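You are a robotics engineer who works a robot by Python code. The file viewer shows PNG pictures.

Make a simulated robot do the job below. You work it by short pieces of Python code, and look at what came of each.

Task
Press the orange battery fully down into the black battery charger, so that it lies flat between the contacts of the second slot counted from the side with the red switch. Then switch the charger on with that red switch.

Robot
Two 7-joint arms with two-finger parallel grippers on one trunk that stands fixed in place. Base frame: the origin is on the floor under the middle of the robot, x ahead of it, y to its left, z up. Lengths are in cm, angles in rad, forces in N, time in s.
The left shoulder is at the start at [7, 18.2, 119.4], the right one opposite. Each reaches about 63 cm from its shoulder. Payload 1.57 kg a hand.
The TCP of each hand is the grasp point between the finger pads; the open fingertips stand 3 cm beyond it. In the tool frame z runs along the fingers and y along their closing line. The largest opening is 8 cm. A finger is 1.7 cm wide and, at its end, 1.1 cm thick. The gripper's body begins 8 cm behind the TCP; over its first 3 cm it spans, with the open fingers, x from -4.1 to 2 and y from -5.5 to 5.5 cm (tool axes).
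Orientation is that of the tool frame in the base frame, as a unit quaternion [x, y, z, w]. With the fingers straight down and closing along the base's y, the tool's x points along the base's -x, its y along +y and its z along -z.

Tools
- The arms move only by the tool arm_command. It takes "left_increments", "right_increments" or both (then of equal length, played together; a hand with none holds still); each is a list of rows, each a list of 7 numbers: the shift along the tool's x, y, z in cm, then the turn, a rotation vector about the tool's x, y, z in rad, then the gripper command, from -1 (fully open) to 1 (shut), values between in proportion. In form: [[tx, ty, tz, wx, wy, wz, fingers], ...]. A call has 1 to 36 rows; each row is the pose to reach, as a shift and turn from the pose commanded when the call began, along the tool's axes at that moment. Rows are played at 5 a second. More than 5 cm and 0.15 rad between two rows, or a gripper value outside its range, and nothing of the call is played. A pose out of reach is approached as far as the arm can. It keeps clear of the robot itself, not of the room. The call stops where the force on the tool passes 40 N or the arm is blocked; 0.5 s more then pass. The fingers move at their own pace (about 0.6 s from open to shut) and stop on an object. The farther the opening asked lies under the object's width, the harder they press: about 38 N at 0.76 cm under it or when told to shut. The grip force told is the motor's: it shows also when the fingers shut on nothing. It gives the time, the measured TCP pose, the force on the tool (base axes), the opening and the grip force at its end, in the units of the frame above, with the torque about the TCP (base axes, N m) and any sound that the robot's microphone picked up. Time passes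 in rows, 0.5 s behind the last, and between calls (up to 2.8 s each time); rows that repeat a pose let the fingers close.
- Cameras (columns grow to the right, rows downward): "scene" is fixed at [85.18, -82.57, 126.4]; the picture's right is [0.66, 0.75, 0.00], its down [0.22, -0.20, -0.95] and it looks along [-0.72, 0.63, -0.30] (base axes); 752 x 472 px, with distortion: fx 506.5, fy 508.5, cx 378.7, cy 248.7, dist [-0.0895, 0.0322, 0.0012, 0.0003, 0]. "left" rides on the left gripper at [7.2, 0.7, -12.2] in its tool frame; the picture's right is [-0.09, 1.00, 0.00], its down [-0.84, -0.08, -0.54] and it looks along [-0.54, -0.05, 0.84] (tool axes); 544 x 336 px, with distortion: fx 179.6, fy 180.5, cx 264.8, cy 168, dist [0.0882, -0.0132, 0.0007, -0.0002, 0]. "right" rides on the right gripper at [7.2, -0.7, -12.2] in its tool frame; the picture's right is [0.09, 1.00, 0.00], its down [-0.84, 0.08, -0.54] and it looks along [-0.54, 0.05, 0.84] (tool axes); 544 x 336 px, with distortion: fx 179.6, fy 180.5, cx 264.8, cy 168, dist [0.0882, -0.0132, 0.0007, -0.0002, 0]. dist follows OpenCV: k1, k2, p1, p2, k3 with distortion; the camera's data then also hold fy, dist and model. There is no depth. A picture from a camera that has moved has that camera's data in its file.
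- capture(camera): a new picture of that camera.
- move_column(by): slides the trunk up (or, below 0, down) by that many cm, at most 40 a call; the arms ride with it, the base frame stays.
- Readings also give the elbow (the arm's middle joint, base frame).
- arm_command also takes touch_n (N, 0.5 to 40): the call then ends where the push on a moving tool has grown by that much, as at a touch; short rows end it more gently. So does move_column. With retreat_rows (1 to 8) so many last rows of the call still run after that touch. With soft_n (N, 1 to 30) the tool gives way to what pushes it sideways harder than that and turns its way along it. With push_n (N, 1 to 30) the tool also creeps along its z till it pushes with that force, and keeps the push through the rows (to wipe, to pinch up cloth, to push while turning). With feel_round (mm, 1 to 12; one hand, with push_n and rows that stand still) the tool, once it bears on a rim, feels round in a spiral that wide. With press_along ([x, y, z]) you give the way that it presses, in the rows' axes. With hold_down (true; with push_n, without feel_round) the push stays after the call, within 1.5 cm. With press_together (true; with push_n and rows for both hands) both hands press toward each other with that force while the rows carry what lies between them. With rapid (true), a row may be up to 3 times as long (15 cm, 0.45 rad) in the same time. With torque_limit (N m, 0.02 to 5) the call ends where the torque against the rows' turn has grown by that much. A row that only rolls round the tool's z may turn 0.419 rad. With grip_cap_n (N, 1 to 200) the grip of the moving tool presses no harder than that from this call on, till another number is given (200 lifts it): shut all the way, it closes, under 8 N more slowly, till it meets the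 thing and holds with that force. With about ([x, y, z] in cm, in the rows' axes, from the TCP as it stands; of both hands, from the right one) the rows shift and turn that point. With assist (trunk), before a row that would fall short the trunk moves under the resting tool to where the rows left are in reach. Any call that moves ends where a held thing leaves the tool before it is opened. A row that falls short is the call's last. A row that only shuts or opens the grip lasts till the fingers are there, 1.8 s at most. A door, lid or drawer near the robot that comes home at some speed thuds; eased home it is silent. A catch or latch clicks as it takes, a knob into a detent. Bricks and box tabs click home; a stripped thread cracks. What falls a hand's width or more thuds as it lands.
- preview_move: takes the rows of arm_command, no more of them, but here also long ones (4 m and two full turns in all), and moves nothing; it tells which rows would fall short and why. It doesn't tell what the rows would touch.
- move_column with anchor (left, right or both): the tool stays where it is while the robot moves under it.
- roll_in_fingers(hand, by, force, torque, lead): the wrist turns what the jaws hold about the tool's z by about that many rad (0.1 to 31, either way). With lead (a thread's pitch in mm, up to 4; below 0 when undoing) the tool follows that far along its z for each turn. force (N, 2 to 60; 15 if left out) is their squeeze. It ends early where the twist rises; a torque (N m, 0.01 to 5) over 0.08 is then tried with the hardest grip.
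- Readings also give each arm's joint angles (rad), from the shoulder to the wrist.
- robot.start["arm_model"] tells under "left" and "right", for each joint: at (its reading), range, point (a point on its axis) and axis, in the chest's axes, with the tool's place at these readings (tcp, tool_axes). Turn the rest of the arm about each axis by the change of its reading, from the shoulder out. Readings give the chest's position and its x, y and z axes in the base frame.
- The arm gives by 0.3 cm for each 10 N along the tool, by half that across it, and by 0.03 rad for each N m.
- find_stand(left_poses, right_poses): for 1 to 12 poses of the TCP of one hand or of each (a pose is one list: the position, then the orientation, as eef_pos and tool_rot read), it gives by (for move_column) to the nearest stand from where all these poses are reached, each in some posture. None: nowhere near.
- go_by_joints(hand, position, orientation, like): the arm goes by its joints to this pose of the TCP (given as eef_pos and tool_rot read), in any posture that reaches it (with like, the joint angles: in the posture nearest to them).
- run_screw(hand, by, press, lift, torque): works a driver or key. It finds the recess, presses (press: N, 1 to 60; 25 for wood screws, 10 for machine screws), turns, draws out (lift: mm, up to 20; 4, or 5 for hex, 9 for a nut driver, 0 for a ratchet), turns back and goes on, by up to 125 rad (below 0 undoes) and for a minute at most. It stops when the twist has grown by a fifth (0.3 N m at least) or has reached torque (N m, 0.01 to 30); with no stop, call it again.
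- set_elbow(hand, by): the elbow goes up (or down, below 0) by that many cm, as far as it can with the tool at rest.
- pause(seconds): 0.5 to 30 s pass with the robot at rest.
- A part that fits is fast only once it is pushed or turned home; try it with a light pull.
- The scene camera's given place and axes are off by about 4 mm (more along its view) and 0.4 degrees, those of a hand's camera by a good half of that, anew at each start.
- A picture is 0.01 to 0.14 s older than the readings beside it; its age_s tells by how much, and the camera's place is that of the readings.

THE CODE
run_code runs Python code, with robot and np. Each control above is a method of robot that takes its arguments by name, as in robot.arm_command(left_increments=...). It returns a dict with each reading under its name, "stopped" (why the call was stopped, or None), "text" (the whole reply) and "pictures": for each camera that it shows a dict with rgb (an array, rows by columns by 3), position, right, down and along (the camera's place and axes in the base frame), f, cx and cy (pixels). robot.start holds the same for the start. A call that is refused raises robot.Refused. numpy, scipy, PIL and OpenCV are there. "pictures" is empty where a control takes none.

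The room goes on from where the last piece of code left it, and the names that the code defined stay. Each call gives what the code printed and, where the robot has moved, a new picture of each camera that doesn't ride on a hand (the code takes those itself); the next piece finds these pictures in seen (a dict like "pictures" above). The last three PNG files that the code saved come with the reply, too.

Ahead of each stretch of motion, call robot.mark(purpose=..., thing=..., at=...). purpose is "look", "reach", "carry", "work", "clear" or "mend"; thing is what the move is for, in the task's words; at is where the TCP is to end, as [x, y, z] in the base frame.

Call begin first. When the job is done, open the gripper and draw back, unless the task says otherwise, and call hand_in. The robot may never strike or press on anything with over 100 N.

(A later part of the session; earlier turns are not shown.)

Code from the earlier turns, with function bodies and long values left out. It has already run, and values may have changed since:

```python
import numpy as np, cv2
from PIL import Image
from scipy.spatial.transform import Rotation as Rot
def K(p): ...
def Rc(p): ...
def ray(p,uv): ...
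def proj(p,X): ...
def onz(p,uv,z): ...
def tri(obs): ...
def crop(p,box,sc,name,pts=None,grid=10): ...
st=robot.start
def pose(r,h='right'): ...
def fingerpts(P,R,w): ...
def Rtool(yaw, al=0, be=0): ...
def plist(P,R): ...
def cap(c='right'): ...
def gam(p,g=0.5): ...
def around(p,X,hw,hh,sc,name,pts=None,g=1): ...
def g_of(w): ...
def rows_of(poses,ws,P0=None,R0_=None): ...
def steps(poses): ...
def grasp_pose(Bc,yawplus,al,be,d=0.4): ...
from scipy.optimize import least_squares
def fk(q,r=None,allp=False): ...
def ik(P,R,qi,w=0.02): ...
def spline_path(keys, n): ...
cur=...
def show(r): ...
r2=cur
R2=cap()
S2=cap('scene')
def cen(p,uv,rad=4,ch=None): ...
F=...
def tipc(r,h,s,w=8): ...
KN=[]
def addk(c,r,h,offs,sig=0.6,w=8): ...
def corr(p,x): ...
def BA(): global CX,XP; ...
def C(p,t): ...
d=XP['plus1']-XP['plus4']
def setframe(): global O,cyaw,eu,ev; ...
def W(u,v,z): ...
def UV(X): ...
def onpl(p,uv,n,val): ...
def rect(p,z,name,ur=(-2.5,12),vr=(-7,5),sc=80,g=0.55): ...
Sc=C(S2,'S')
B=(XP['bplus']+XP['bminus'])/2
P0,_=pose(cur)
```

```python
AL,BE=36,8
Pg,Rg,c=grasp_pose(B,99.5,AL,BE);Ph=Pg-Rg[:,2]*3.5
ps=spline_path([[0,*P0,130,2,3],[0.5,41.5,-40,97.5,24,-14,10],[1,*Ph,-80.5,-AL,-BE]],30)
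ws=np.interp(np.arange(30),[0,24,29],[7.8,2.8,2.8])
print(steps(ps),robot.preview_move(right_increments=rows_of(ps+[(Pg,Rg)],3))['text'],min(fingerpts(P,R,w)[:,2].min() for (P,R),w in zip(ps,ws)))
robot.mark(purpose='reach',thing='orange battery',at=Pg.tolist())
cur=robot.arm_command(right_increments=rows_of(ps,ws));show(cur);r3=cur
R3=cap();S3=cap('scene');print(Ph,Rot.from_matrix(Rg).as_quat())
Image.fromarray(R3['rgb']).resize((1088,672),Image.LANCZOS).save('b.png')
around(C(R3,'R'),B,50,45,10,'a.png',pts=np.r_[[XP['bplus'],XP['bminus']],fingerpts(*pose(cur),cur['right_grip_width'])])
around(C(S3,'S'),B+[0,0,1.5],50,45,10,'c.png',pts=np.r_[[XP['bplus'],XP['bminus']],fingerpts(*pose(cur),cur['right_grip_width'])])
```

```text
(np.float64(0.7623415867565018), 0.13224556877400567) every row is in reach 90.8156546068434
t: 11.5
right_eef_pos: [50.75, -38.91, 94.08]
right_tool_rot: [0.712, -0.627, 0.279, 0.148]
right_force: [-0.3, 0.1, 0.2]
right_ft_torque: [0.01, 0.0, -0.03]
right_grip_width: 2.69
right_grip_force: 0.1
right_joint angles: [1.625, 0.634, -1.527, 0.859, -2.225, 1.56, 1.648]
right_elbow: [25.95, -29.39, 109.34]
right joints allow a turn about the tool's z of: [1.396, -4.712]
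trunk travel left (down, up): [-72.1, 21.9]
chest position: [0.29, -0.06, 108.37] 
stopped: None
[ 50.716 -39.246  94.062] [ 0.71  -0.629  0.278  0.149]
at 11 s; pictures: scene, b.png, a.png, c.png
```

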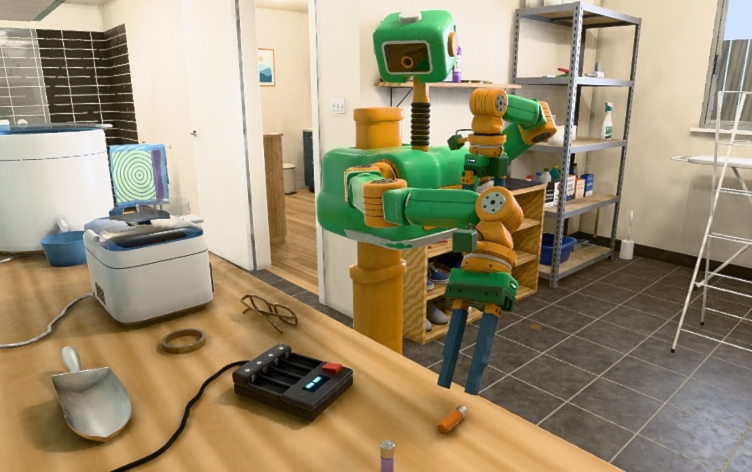

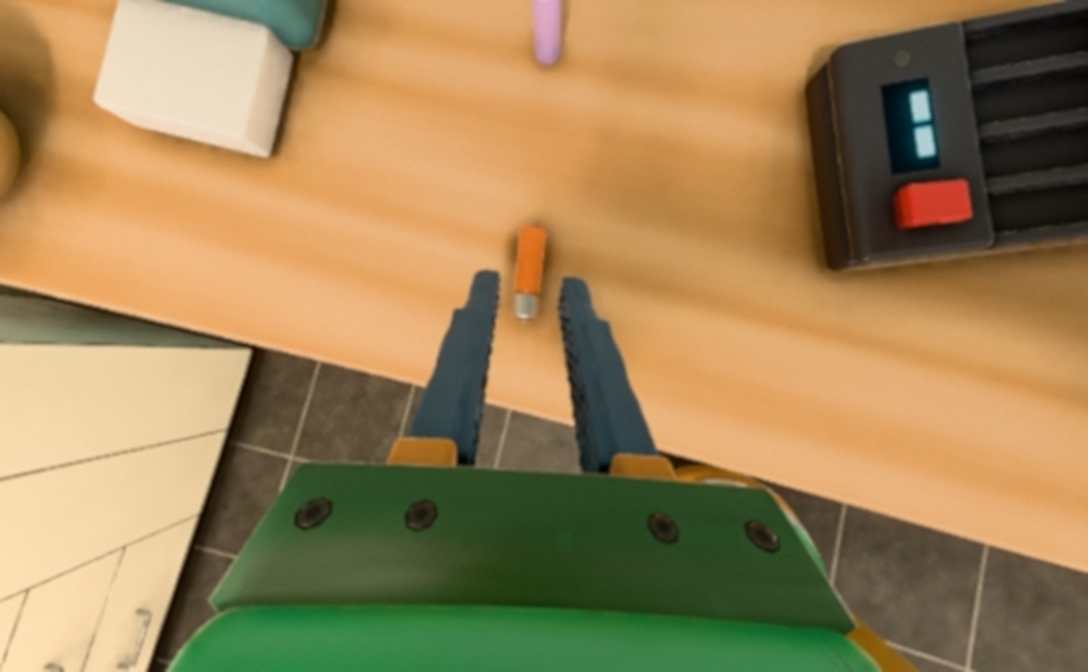

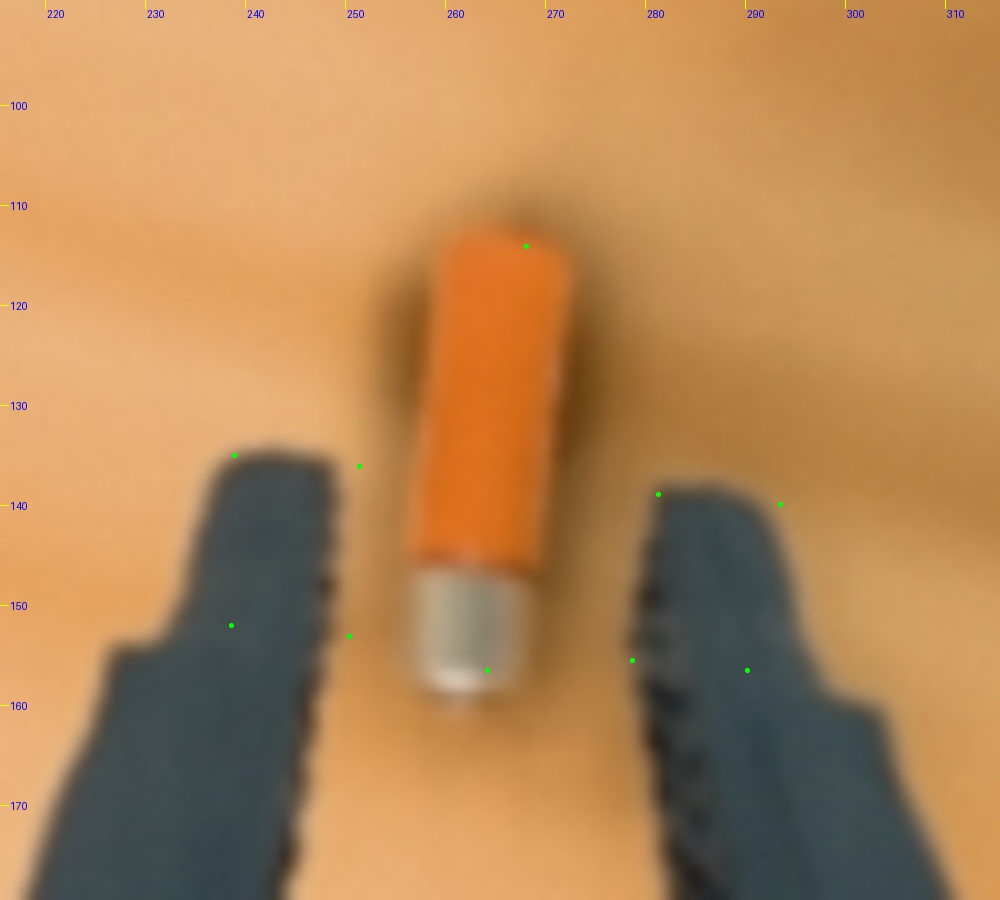

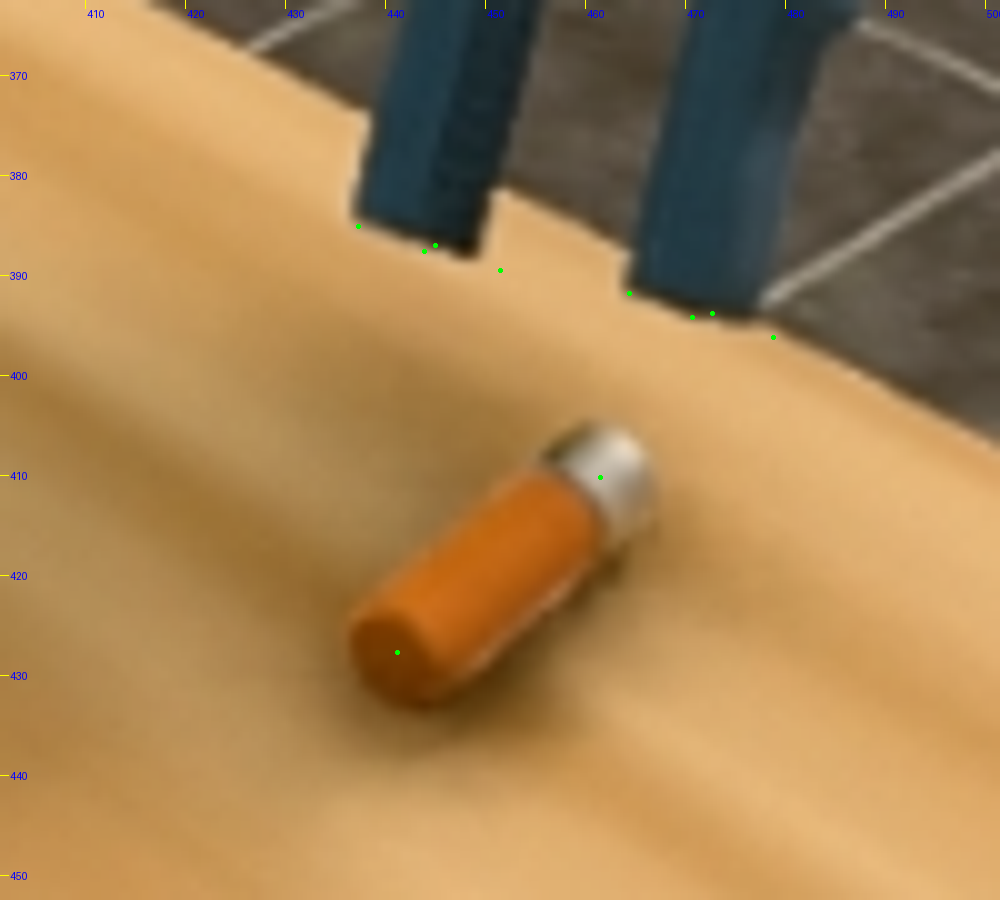

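```python
print(cen(R3,(462,70.5),8),cen(R3,(460,52.7),8),cen(R3,(451,29),5,1))
F['d1'].append(('R3',cen(R3,(462,70.5),8)));F['d2'].append(('R3',cen(R3,(460,52.7),8)));F['led'].append(('R3',cen(R3,(451,29),5,1)))
F['bplus'].append(('R3',(262.0,157.8)));F['bminus'].append(('R3',(266,114.0)))
def addk2(c,r,offs,sig=0.6):
    p=C(globals()[c],c[0]); T=sorted([tipc(r,'right',s,r['right_grip_width']) for s in (-1,1)],key=lambda X:proj(p,X)[0,0])
    for X,o in zip(T,offs): KN.append((c,X,proj(p,X)[0]+o,sig))
addk2('R3',r3,[(-1.5,-.6),(-1.2,-.6)]);addk2('S3',r3,[(-1,-1),(-.7,-.7)])
BA();setframe()
d=XP['bplus']-XP['bminus'];print(np.linalg.norm(d),np.degrees(np.arctan2(d[1],d[0])));B=(XP['bplus']+XP['bminus'])/2;print(B)
Rr=C(R3,'R');print('dia',np.linalg.norm(onz(Rr,(258.3,130),B[2])-onz(Rr,(270.8,131),B[2])))
print([ (c,np.round(proj(C(globals()[c],c[0]),X)[0]-uv,1)) for c,X,uv,_ in KN])
print([ (c,np.round(proj(C(globals()[c],c[0]),XP[k])[0]-uv,1)) for k in ('bplus','bminus','d1') for c,uv in F[k]])
rect(Rr,90.65,'a.png')
```

```text
(np.float64(461.97), np.float64(70.17)) (np.float64(459.64), np.float64(52.93)) (np.float64(450.71), np.float64(29.03))
rms 0.8680502188836522 2.388947774097403 {'S': array([-0.307,  0.34 , -0.076,  0.003, -0.001,  0.004]), 'R': array([ 0.046,  0.058,  0.073, -0.002,  0.001, -0.002]), 'L': array([ 0.137, -0.026,  0.169,  0.003,  0.004, -0.002])}
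plus1 [ 27.282 -50.679  91.392]
plus2 [ 28.054 -52.851  91.405]
plus3 [ 28.881 -55.128  91.385]
plus4 [ 29.636 -57.259  91.417]
d1 [ 36.476 -50.898  90.582]
d2 [ 37.002 -52.411  90.571]
led [ 38.17  -54.284  90.601]
bplus [ 51.733 -39.796  88.668]
bminus [ 52.474 -44.476  88.747]
[ 28.069 -52.878   0.   ] 19.71182013295802
4.739910604346968 99.00485222074055
[ 52.103 -42.136  88.708]
dia 1.3885119422287922
[('S0', array([0.4, 0.1])), ('S0', array([-0.6, -0.1])), ('S0', array([ 0.1, -0.2])), ('S0', array([ 0.2, -0.3])), ('S0', array([-0.1, -0.1])), ('S0', array([ 0.2, -0.1])), ('R0', array([-0.9, -0.7])), ('R0', array([-1.4, -0.3])), ('R3', array([0.6, 0.2])), ('R3', array([-0.1,  0.2])), ('S3', array([0.1, 0.2])), ('S3', array([-0.4, -0.1]))]
[('S0', array([-0.3, -0.4])), ('L1', array([-0. , -0.4])), ('R2', array([0.2, 0.2])), ('L0', array([ 1.2, -0.3])), ('R3', array([-0.1, -0.6])), ('S0', array([-0.3, -0. ])), ('L1', array([ 0.2, -0.3])), ('L0', array([-0.3,  0.7])), ('R3', array([-0.2,  0.2])), ('S0', array([-0. ,  0.4])), ('L0', array([-0. ,  0.1])), ('R0', array([-0.7,  0.7])), ('R1', array([0.4, 0. ])), ('R2', array([-0.3,  0.3])), ('R3', array([0.2, 0.5]))]
at 11 s; pictures: a.png
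```

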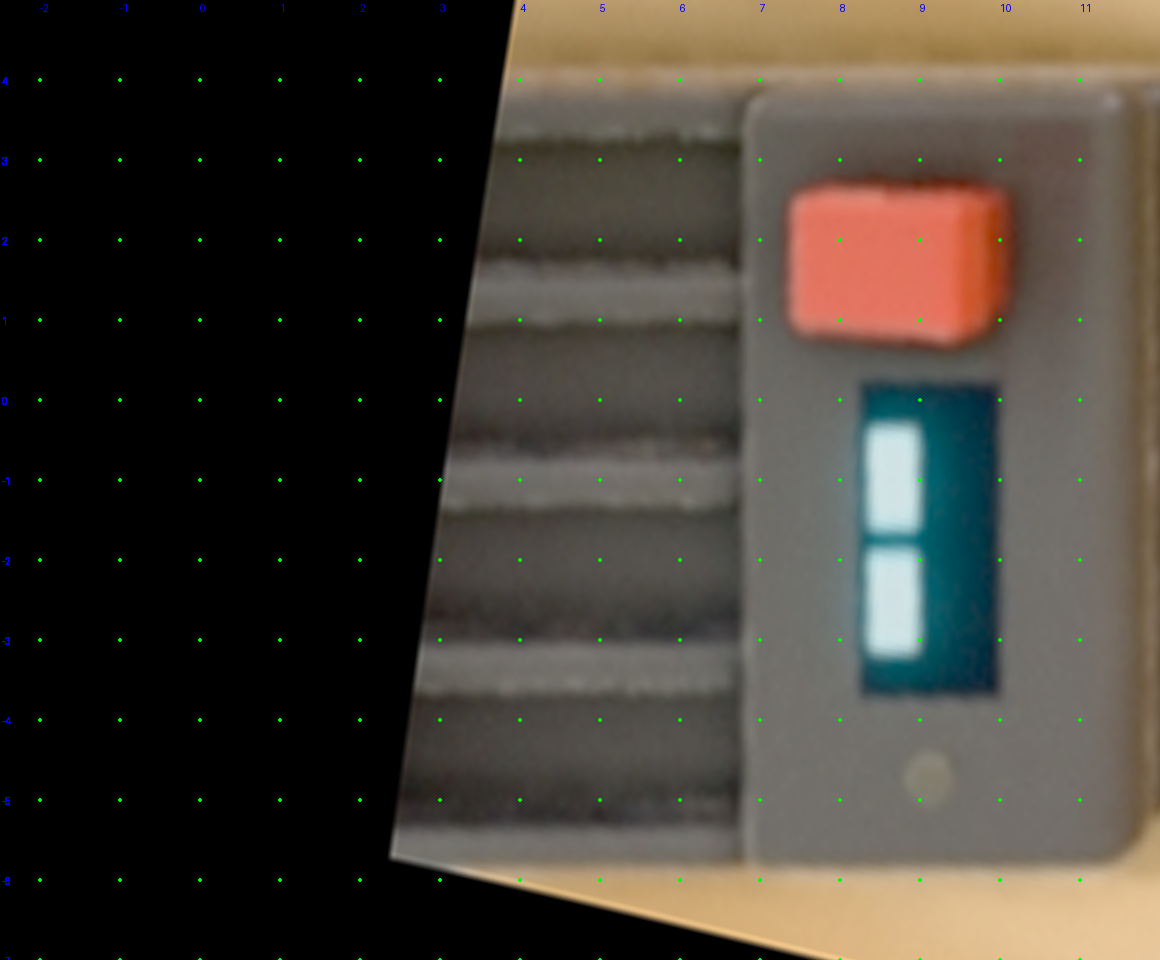

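```python
def line(P1,R1_,n,ease=True,P0=None,R0_=None):
    if P0 is None: P0,R0_=pose(cur)
    rv=Rot.from_matrix(R0_.T@R1_).as_rotvec();out=[]
    for s in np.linspace(0,1,n+1)[1:]:
        if ease: s=1-(1-s)**1.5
        out.append((P0+(P1-P0)*s,R0_@Rot.from_rotvec(rv*s).as_matrix()))
    return out
Pg,Rg,cg=grasp_pose(B,99.2,AL,BE,d=0.38)
print(Pg,fingerpts(Pg,Rg,2.2)[:,2].min())
ps=line(Pg,Rg,9)
t=robot.preview_move(right_increments=rows_of(ps,2.3))['text'];print(t);assert 'every row' in t
robot.mark(purpose='reach',thing='orange battery',at=Pg.tolist())
cur=robot.arm_command(right_increments=rows_of(ps,2.3),touch_n=4);show(cur);r4=cur
R4=cap();S4=cap('scene')
around(C(R4,'R'),B,50,45,10,'a.png',pts=np.r_[[XP['bplus'],XP['bminus']],fingerpts(*pose(cur),cur['right_grip_width'])])
around(C(S4,'S'),B+[0,0,.5],40,35,12,'c.png',pts=np.r_[[XP['bplus'],XP['bminus']],fingerpts(*pose(cur),cur['right_grip_width'])])
P,R=pose(cur);print(R.T@(B-P),cg,fingerpts(P,R,cur['right_grip_width'])[:,2].min())
```

```text
[ 51.582 -41.131  91.23 ] 88.02524890409352
every row is in reach
t: 14.3
right_eef_pos: [51.5, -41.36, 91.39]
right_tool_rot: [0.709, -0.631, 0.277, 0.15]
right_force: [-0.1, -0.2, -0.6]
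right_ft_torque: [0.0, 0.01, 0.01]
right_grip_width: 2.26
right_grip_force: 0.1
right_joint angles: [1.56, 0.564, -1.529, 0.604, -2.225, 1.4, 1.546]
right_elbow: [26.71, -27.8, 108.36]
right joints allow a turn about the tool's z of: [1.396, -4.538]
trunk travel left (down, up): [-72.1, 21.9]
chest position: [0.29, -0.06, 108.37] 
stopped: None
[-0.901 -0.1    2.709] [-0.627  0.     2.693] 88.18538640756506
at 14 s; pictures: scene, a.png, c.png
```

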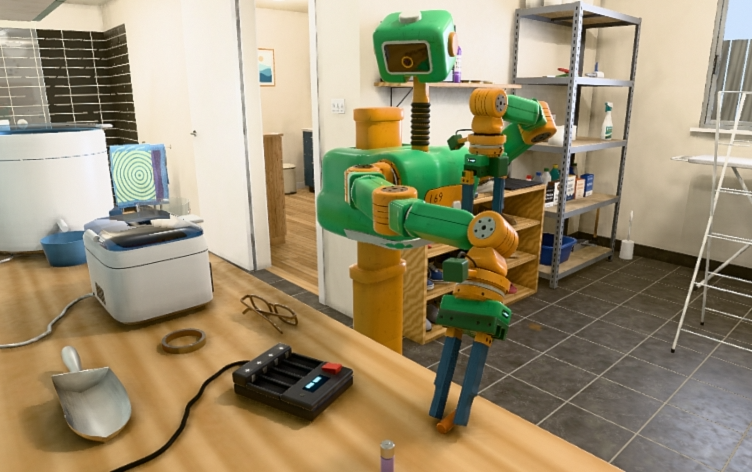

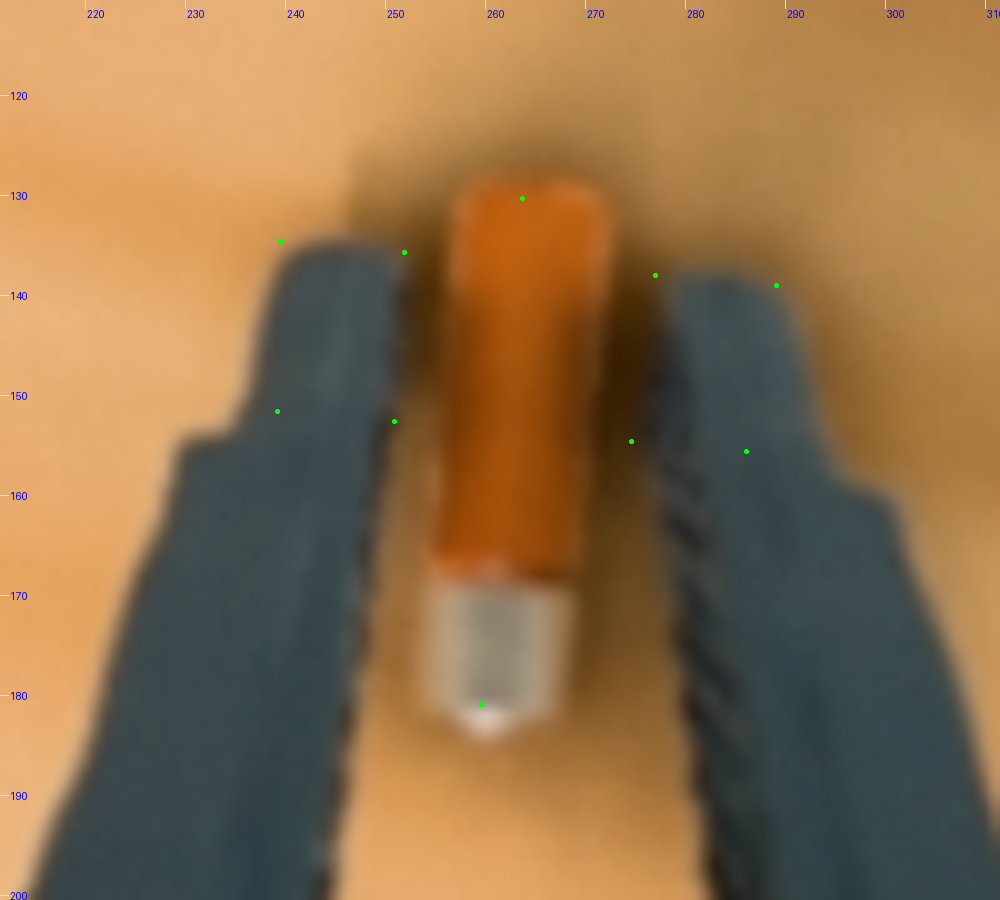

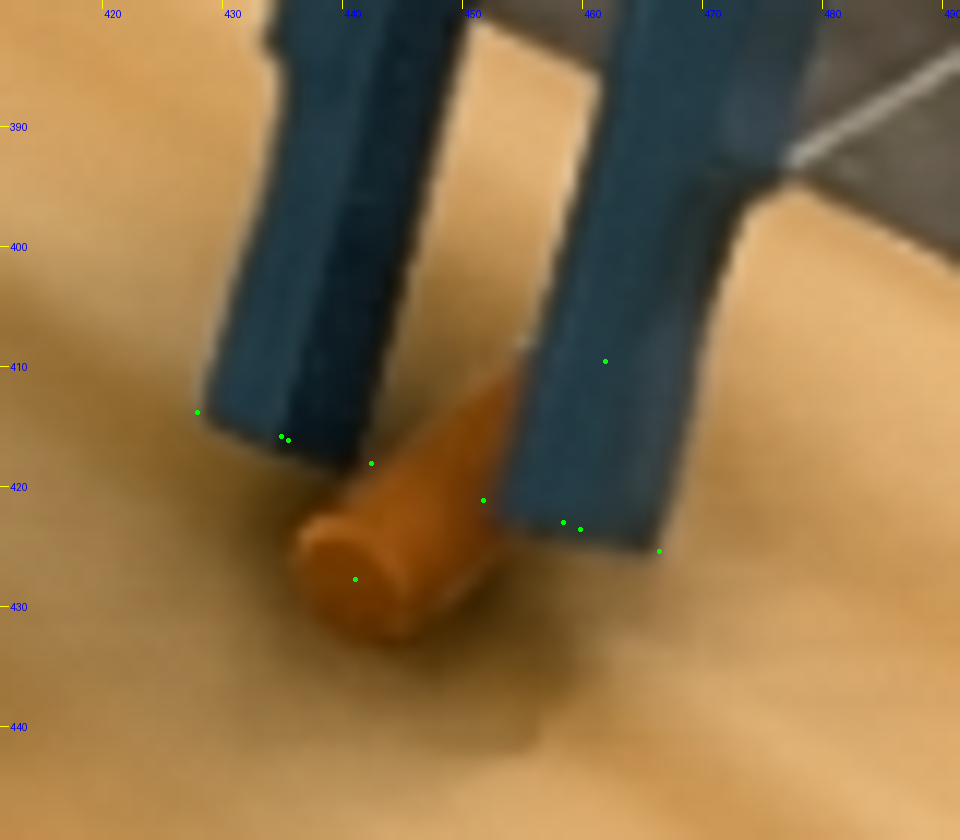

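```python
P,R=pose(cur);P1=P+[0.03,0.12,-0.14]
robot.mark(purpose='reach',thing='orange battery',at=P1.tolist())
cur=robot.arm_command(right_increments=rows_of([(P1,R)]*3,[2.3,0,0]),grip_cap_n=20);show(cur);r5=cur
R5=cap();S5=cap('scene')
around(C(R5,'R'),B,50,45,10,'a.png',pts=np.r_[[XP['bplus'],XP['bminus']],fingerpts(*pose(cur),cur['right_grip_width'])])
around(C(S5,'S'),B+[0,0,.5],40,35,12,'c.png',pts=np.r_[[XP['bplus'],XP['bminus']],fingerpts(*pose(cur),cur['right_grip_width'])])
P,R=pose(cur);print(R.T@(B-P),cg,fingerpts(P,R,cur['right_grip_width'])[:,2].min())
```

```text
t: 15.5
right_eef_pos: [51.58, -41.24, 91.22]
right_tool_rot: [0.707, -0.633, 0.277, 0.153]
right_force: [0.2, 1.1, 0.4]
right_mean force: [-0.06, -0.15, -0.35]
right_ft_torque: [0.04, 0.0, 0.01]
right_grip_width: 1.29
right_grip_force: 18.9
right_joint angles: [1.557, 0.548, -1.531, 0.59, -2.227, 1.4, 1.555]
right_elbow: [26.59, -27.6, 108.11]
right joints allow a turn about the tool's z of: [1.396, -4.538]
trunk travel left (down, up): [-72.1, 21.9]
chest position: [0.29, -0.07, 108.37] 
stopped: None
[-0.72  -0.039  2.621] [-0.627  0.     2.693] 88.08892370757368
at 16 s; pictures: scene, a.png, c.png
```

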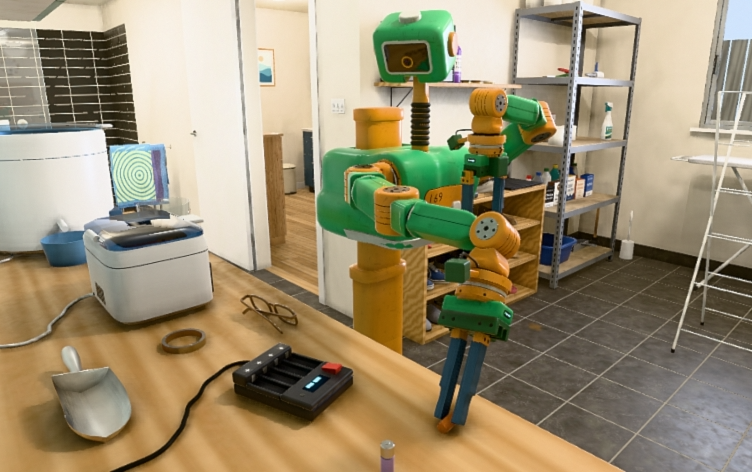

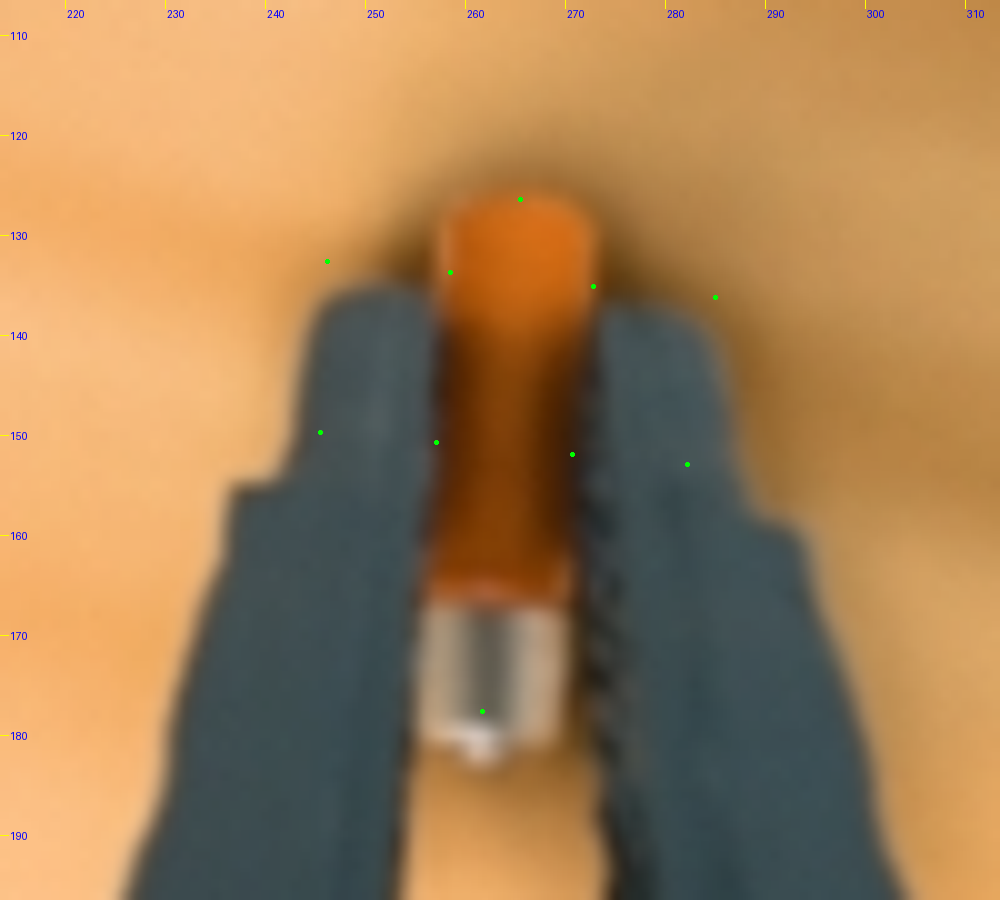

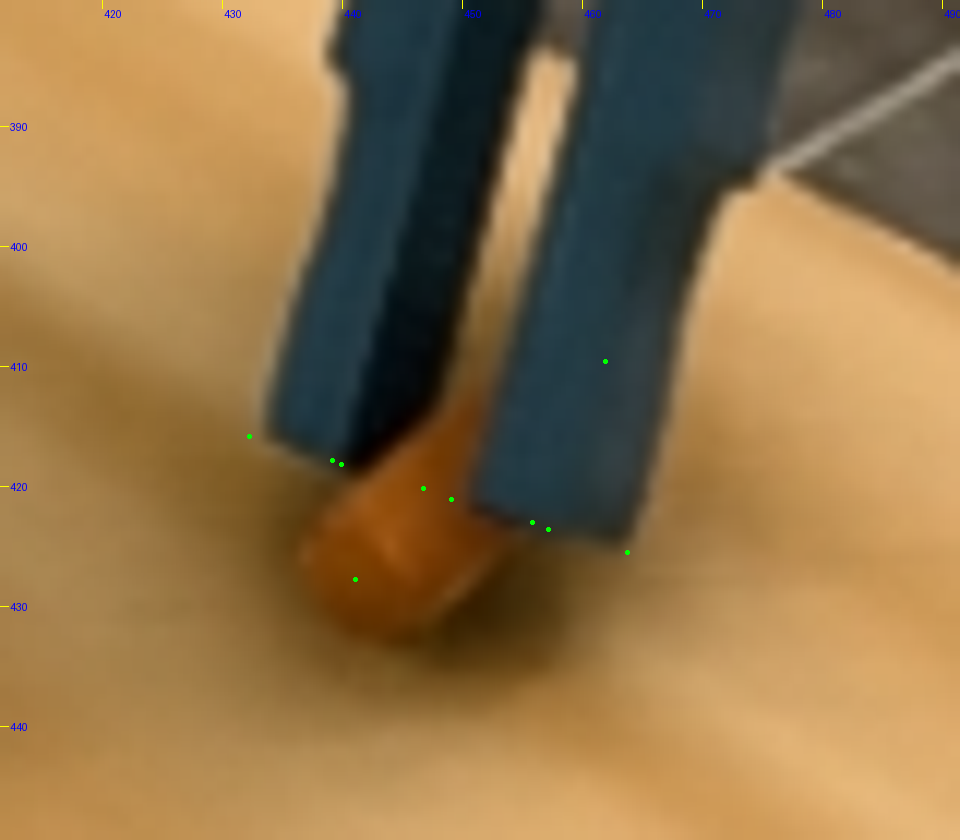

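```python
Sc=C(S5,'S')
bx=onz(Sc,(211,303),88);print('box corner',bx,onz(Sc,(125,327),88),proj(Sc,bx+[0,0,14]),'glasses',onz(Sc,(290,325),88))
P,R=pose(cur); cb=np.array([-0.8,0,2.62]); axb=R.T@np.array([np.cos(np.radians(99.2)),np.sin(np.radians(99.2)),0]);print(axb)
def bpath(keys,n):
    return [(p-r_@cb,r_) for p,r_ in spline_path(keys,n)]
B0=P+R@cb; Bh=W(3.7,0,93.4)
ps=bpath([[0,*B0,-80.8,-36,-8],[0.2,*(B0+[-1.2,0.3,3.6]),-76,-36,-8],[0.55,42.5,-46.5,95.2,-30,-36,-4],[0.85,*(Bh+[1.6,0.8,1.0]),11,-36,-0.7],[1,*Bh,cyaw,-36,0]],22)
t=robot.preview_move(right_increments=rows_of(ps,0))['text'];print(steps(ps),t);assert 'every row' in t and bx[0]<0
robot.mark(purpose='carry',thing='orange battery',at=ps[-1][0].tolist())
cur=robot.arm_command(right_increments=rows_of(ps,0));show(cur);r6=cur;print(ps[-1][0])
R6=cap();S6=cap('scene')
def bends(r): 
    P,R=pose(r);return np.array([P+R@(cb+s*2.4*axb) for s in (1,-1)])
Image.fromarray(R6['rgb']).resize((1088,672),Image.LANCZOS).save('b.png')
around(C(R6,'R'),W(4.5,-1,90.5),65,65,8,'a.png',g=0.55)
around(C(S6,'S'),W(4.5,0,92),60,45,10,'c.png',pts=bends(cur),g=0.7)
```

```text
box corner [ -2.63  -48.366  88.   ] [ -2.638 -64.291  88.   ] [[203.179 232.15 ]] glasses [ 15.647 -42.065  88.   ]
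[-0.807  0.006 -0.591]
(np.float64(1.8745370643396295), 0.12916054637594676) every row is in reach
t: 21.1
right_eef_pos: [30.62, -51.85, 95.88]
right_tool_rot: [0.936, 0.162, 0.306, -0.053]
right_force: [-0.2, -0.4, -0.1]
right_ft_torque: [-0.01, 0.02, -0.03]
right_grip_width: 1.29
right_grip_force: 18.7
right_joint angles: [1.682, 1.686, -1.372, 0.913, -1.206, 1.518, -1.091]
right_elbow: [6.5, -40.0, 108.76]
right joints allow a turn about the tool's z of: [4.014, -1.92]
trunk travel left (down, up): [-72.1, 21.9]
chest position: [0.08, -0.2, 108.35] 
stopped: None
[ 30.712 -51.931  95.99 ]
at 21 s; pictures: scene, b.png, a.png, c.png
```

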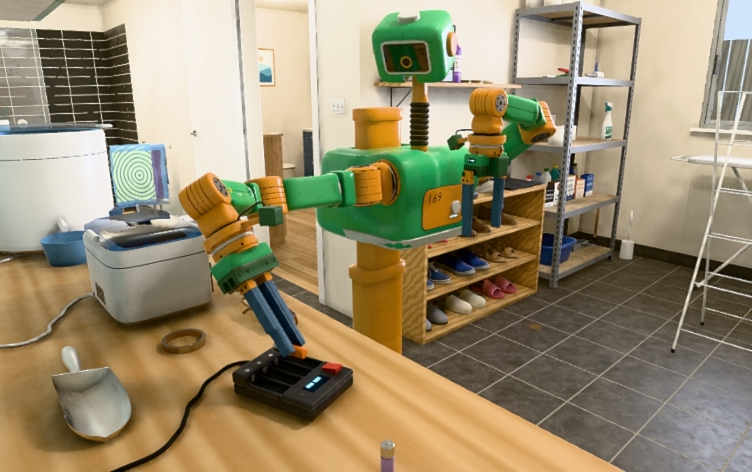

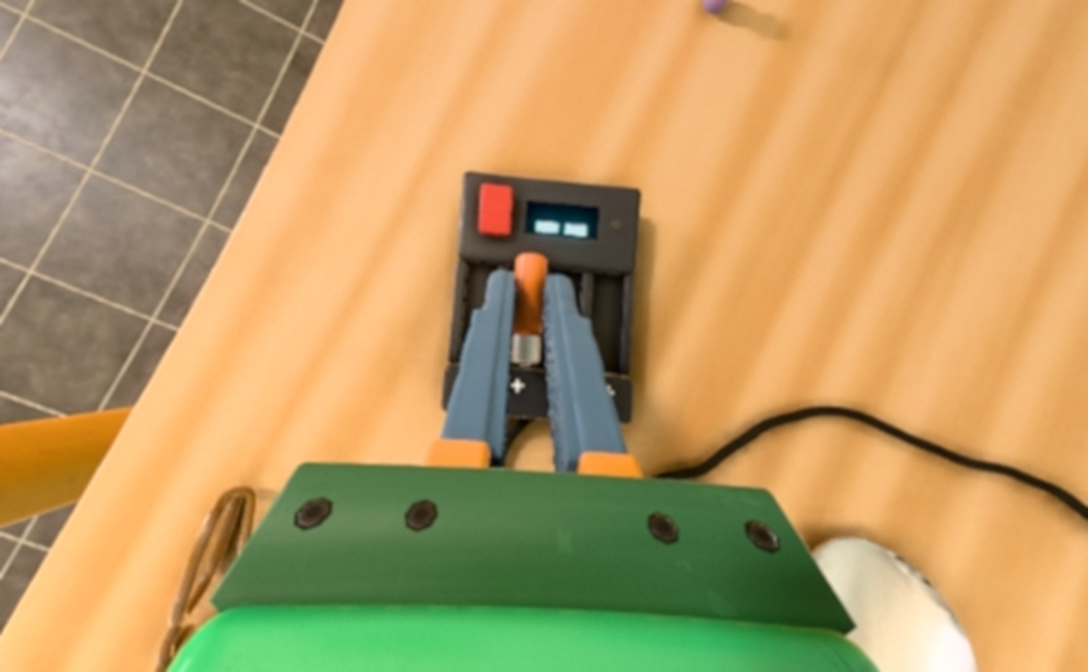

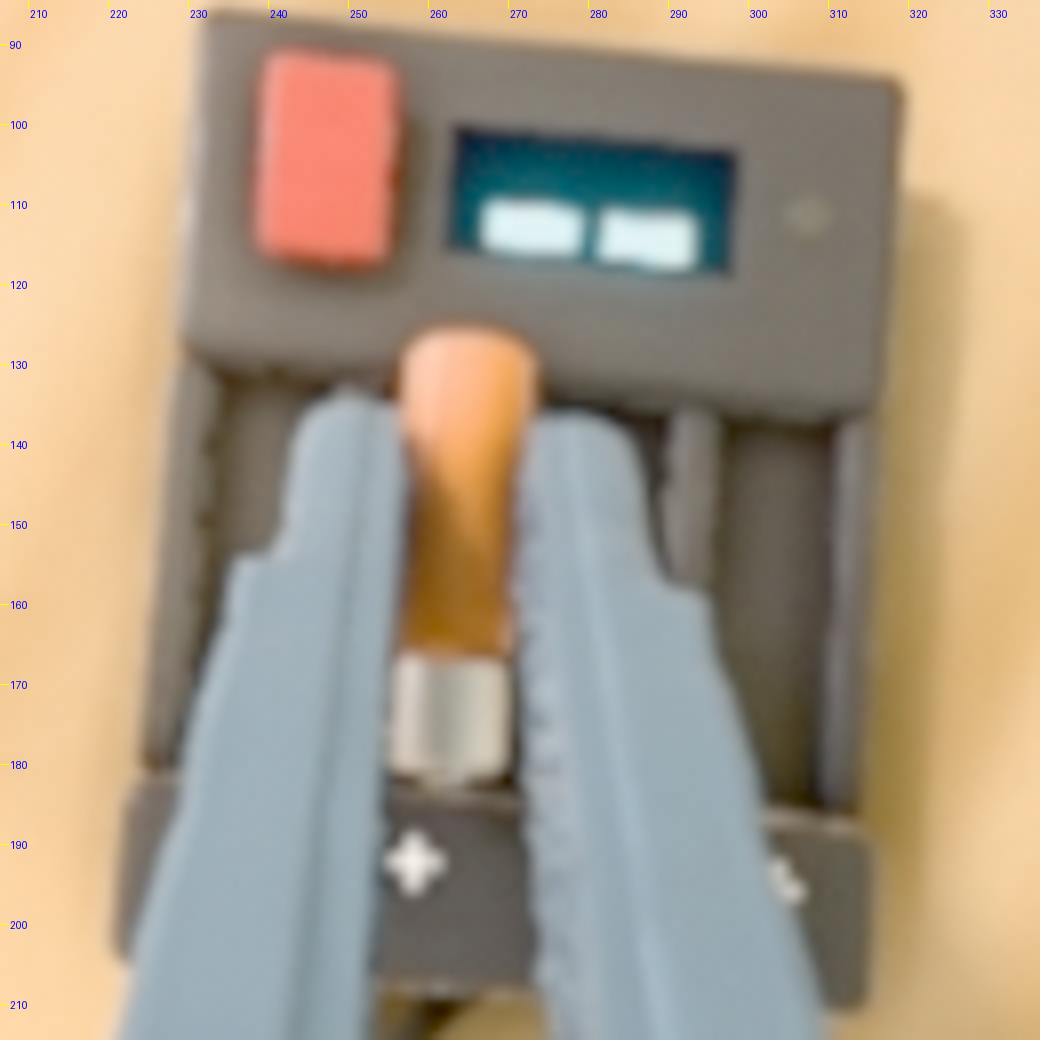

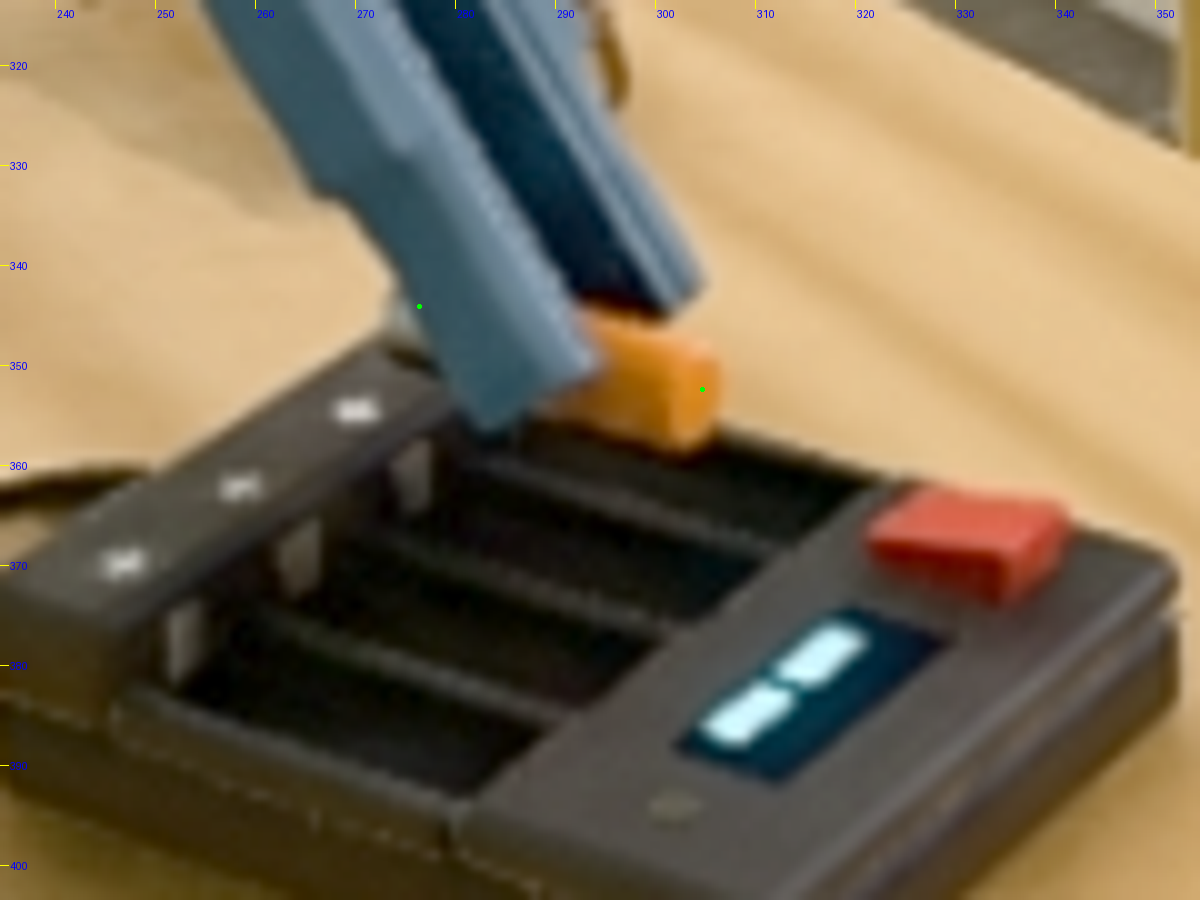

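```python
def refit(p,obs,sp=0.12,sr=0.005):
    p=C(p,'R')
    def f(x):
        q=corr(p,x);return np.r_[np.concatenate([(proj(q,XP[k])[0]-uv)/0.3 for k,uv in obs]),x[:3]/sp,x[3:]/sr]
    s=least_squares(f,np.zeros(6),x_scale='jac');print('refit',s.x,np.round(s.fun,1));return corr(p,s.x)
o6=[('plus2',cen(R6,(258.2,192),5)),('d1',cen(R6,(273,112.8),7.2,0)),('d2',cen(R6,(287.4,114.2),7.2,0)),('led',cen(R6,(307.5,111.3),4,1))];print(o6)
for k,uv in o6: F[k].append(('R6',uv))
BA();setframe()
R6c=refit(R6,o6);Sc=C(S6,'S')
X,e=tri([(R6c,(265,127.7)),(Sc,(303.8,353.2))]);print('minus',UV(X),e)
for uv in [(262.4,180.5),(262.2,183),(262.9,166.5)]: print(UV(onz(R6c,uv,X[2])))
print('kin',[UV(b) for b in bends(cur)])
print('wall',[UV(onz(R6c,uv,90.55)) for uv in [(237,129.5),(283,134),(304,136)]],'bump',UV(onz(R6c,(304,138.5),90.4)))
print('plus edge',[UV(onz(R6c,uv,91.2)) for uv in [(269,183.5),(307,186)]])
print('divider',[UV(onz(R6c,uv,90.45)) for uv in [(293.3,139),(292.3,153)]])
rect(R6c,90.5,'a.png',g=0.45)
```

```text
[('plus2', (np.float64(258.26), np.float64(192.29))), ('d1', (np.float64(273.07), np.float64(113.13))), ('d2', (np.float64(287.49), np.float64(114.54))), ('led', (np.float64(307.38), np.float64(111.33)))]
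rms 0.9536586127058999 3.146349024873132 {'S': array([-0.299,  0.334,  0.025,  0.003, -0.001,  0.005]), 'R': array([ 0.083,  0.029,  0.051, -0.004,  0.001, -0.001]), 'L': array([ 0.123, -0.03 ,  0.193,  0.002,  0.004, -0.001])}
plus1 [ 27.273 -50.641  91.401]
plus2 [ 28.021 -52.797  91.421]
plus3 [ 28.864 -55.088  91.394]
plus4 [ 29.584 -57.207  91.427]
d1 [ 36.433 -50.851  90.612]
d2 [ 36.958 -52.357  90.604]
led [ 38.141 -54.213  90.652]
bplus [ 51.707 -39.793  88.71 ]
bminus [ 52.435 -44.473  88.774]
[ 28.047 -52.834   0.   ] 19.477276685668368
refit [ 0.024 -0.015  0.004  0.     0.001  0.003] [-0.2 -0.1 -0.  -0.3  0.2 -0.2  0.1  0.6  0.2 -0.1  0.   0.1  0.1  0.7]
minus [ 6.097 -0.096 93.332] [array([0.2, 0.3]), array([ 0.2, -0.1])]
[ 1.225 -0.209 93.332]
[ 0.997 -0.208 93.332]
[ 2.509 -0.156 93.332]
kin [array([ 1.256,  0.051, 93.294]), array([ 6.056,  0.094, 93.293])]
wall [array([ 6.432,  2.819, 90.55 ]), array([ 6.403, -2.191, 90.55 ]), array([ 6.381, -4.513, 90.55 ])] bump [ 6.144 -4.572 90.4  ]
plus edge [array([ 0.945, -1.011, 91.2  ]), array([ 0.993, -5.004, 91.2  ])]
divider [array([ 5.977, -3.381, 90.45 ]), array([ 4.432, -3.38 , 90.45 ])]
at 21 s; pictures: a.png
```

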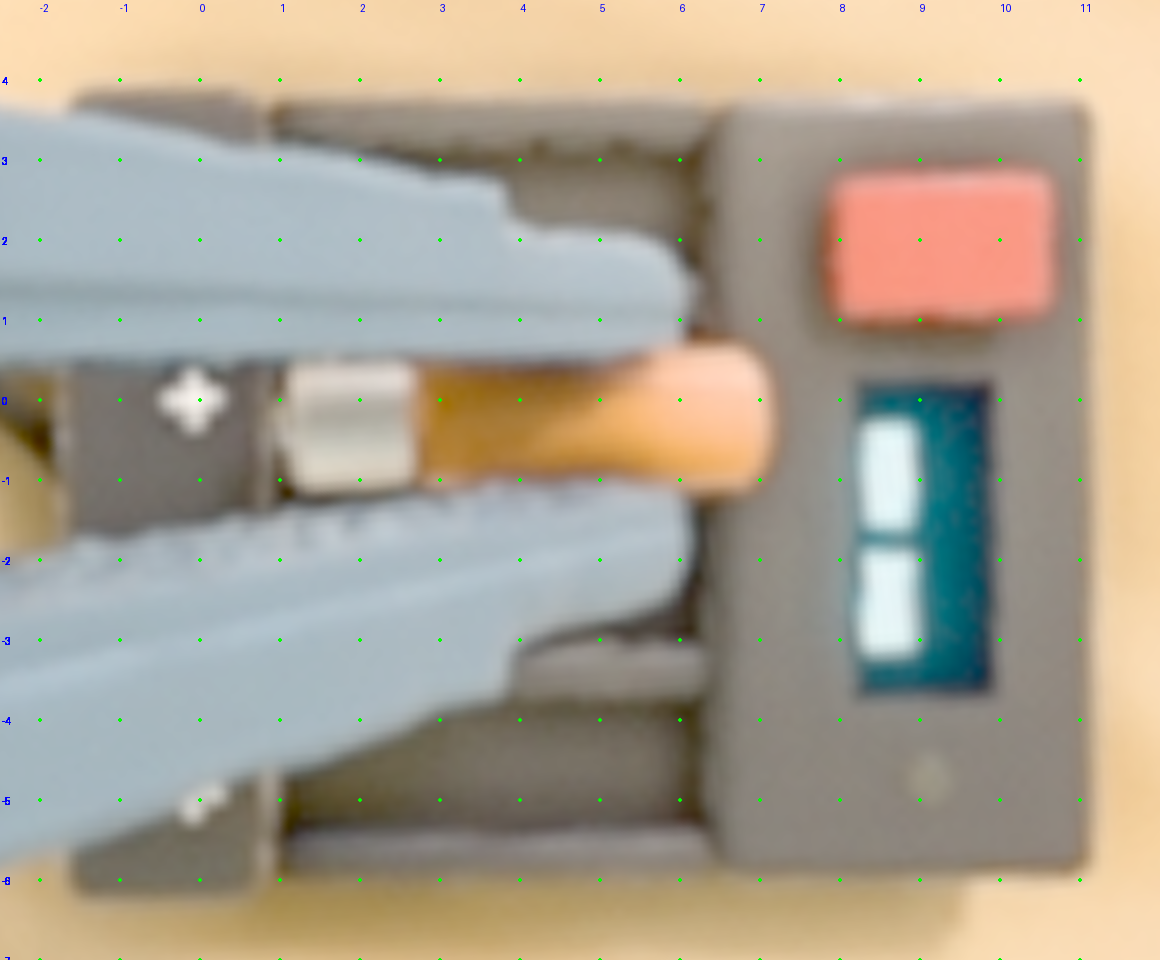

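```python
P,R=pose(cur);Bn=P+R@cb
Rn=Rot.from_rotvec([0,0,np.radians(-1.0)]).as_matrix()@R
sh=0.16*eu+0.18*ev
ps=[]
for s,dz in [(0.4,.4),(0.8,.8),(1,1.2),(1,1.5),(1,1.75),(1,1.95),(1,2.15),(1,2.3),(1,2.45),(1,2.6),(1,2.75),(1,2.9),(1,3.05)]:
    Rk=Rot.from_rotvec([0,0,np.radians(-1.0*s)]).as_matrix()@R
    ps.append((Bn+sh*s-[0,0,dz]-Rk@cb,Rk))
robot.mark(purpose='carry',thing='orange battery',at=ps[-3][0].tolist())
cur=robot.arm_command(right_increments=rows_of(ps,0),touch_n=4);show(cur);r7=cur
print('kin',[UV(b) for b in bends(cur)])
R7=cap();S7=cap('scene')
around(C(R7,'R'),W(4.5,-1,90.5),70,70,7,'a.png',g=0.55)
around(C(S7,'S'),W(4.5,0,91.5),50,40,12,'c.png',pts=bends(cur),g=0.6)
```

```text
t: 24.0
right_eef_pos: [30.75, -51.67, 93.27]
right_tool_rot: [0.938, 0.155, 0.306, -0.051]
right_force: [-0.1, -0.9, 1.3]
right_ft_torque: [-0.03, -0.05, 0.0]
right_grip_width: 1.3
right_grip_force: 19.0
right_joint angles: [1.627, 1.735, -1.492, 0.995, -1.094, 1.374, -1.1]
right_elbow: [5.8, -39.83, 108.59]
right joints allow a turn about the tool's z of: [4.189, -1.92]
trunk travel left (down, up): [-72.1, 21.9]
chest position: [0.03, -0.16, 108.36]
stopped in row 12 (right hand): the force on the tool changed by as much as was asked; the commanded pose now lies on the row's line, as far along as the tool got 
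stopped: stopped in row 12 (right hand): the force on the tool changed by as much as was asked; the commanded pose now lies on the row's line, as far along as the tool got
kin [array([ 1.436,  0.201, 90.686]), array([ 6.236,  0.173, 90.679])]
at 24 s; pictures: scene, a.png, c.png
```

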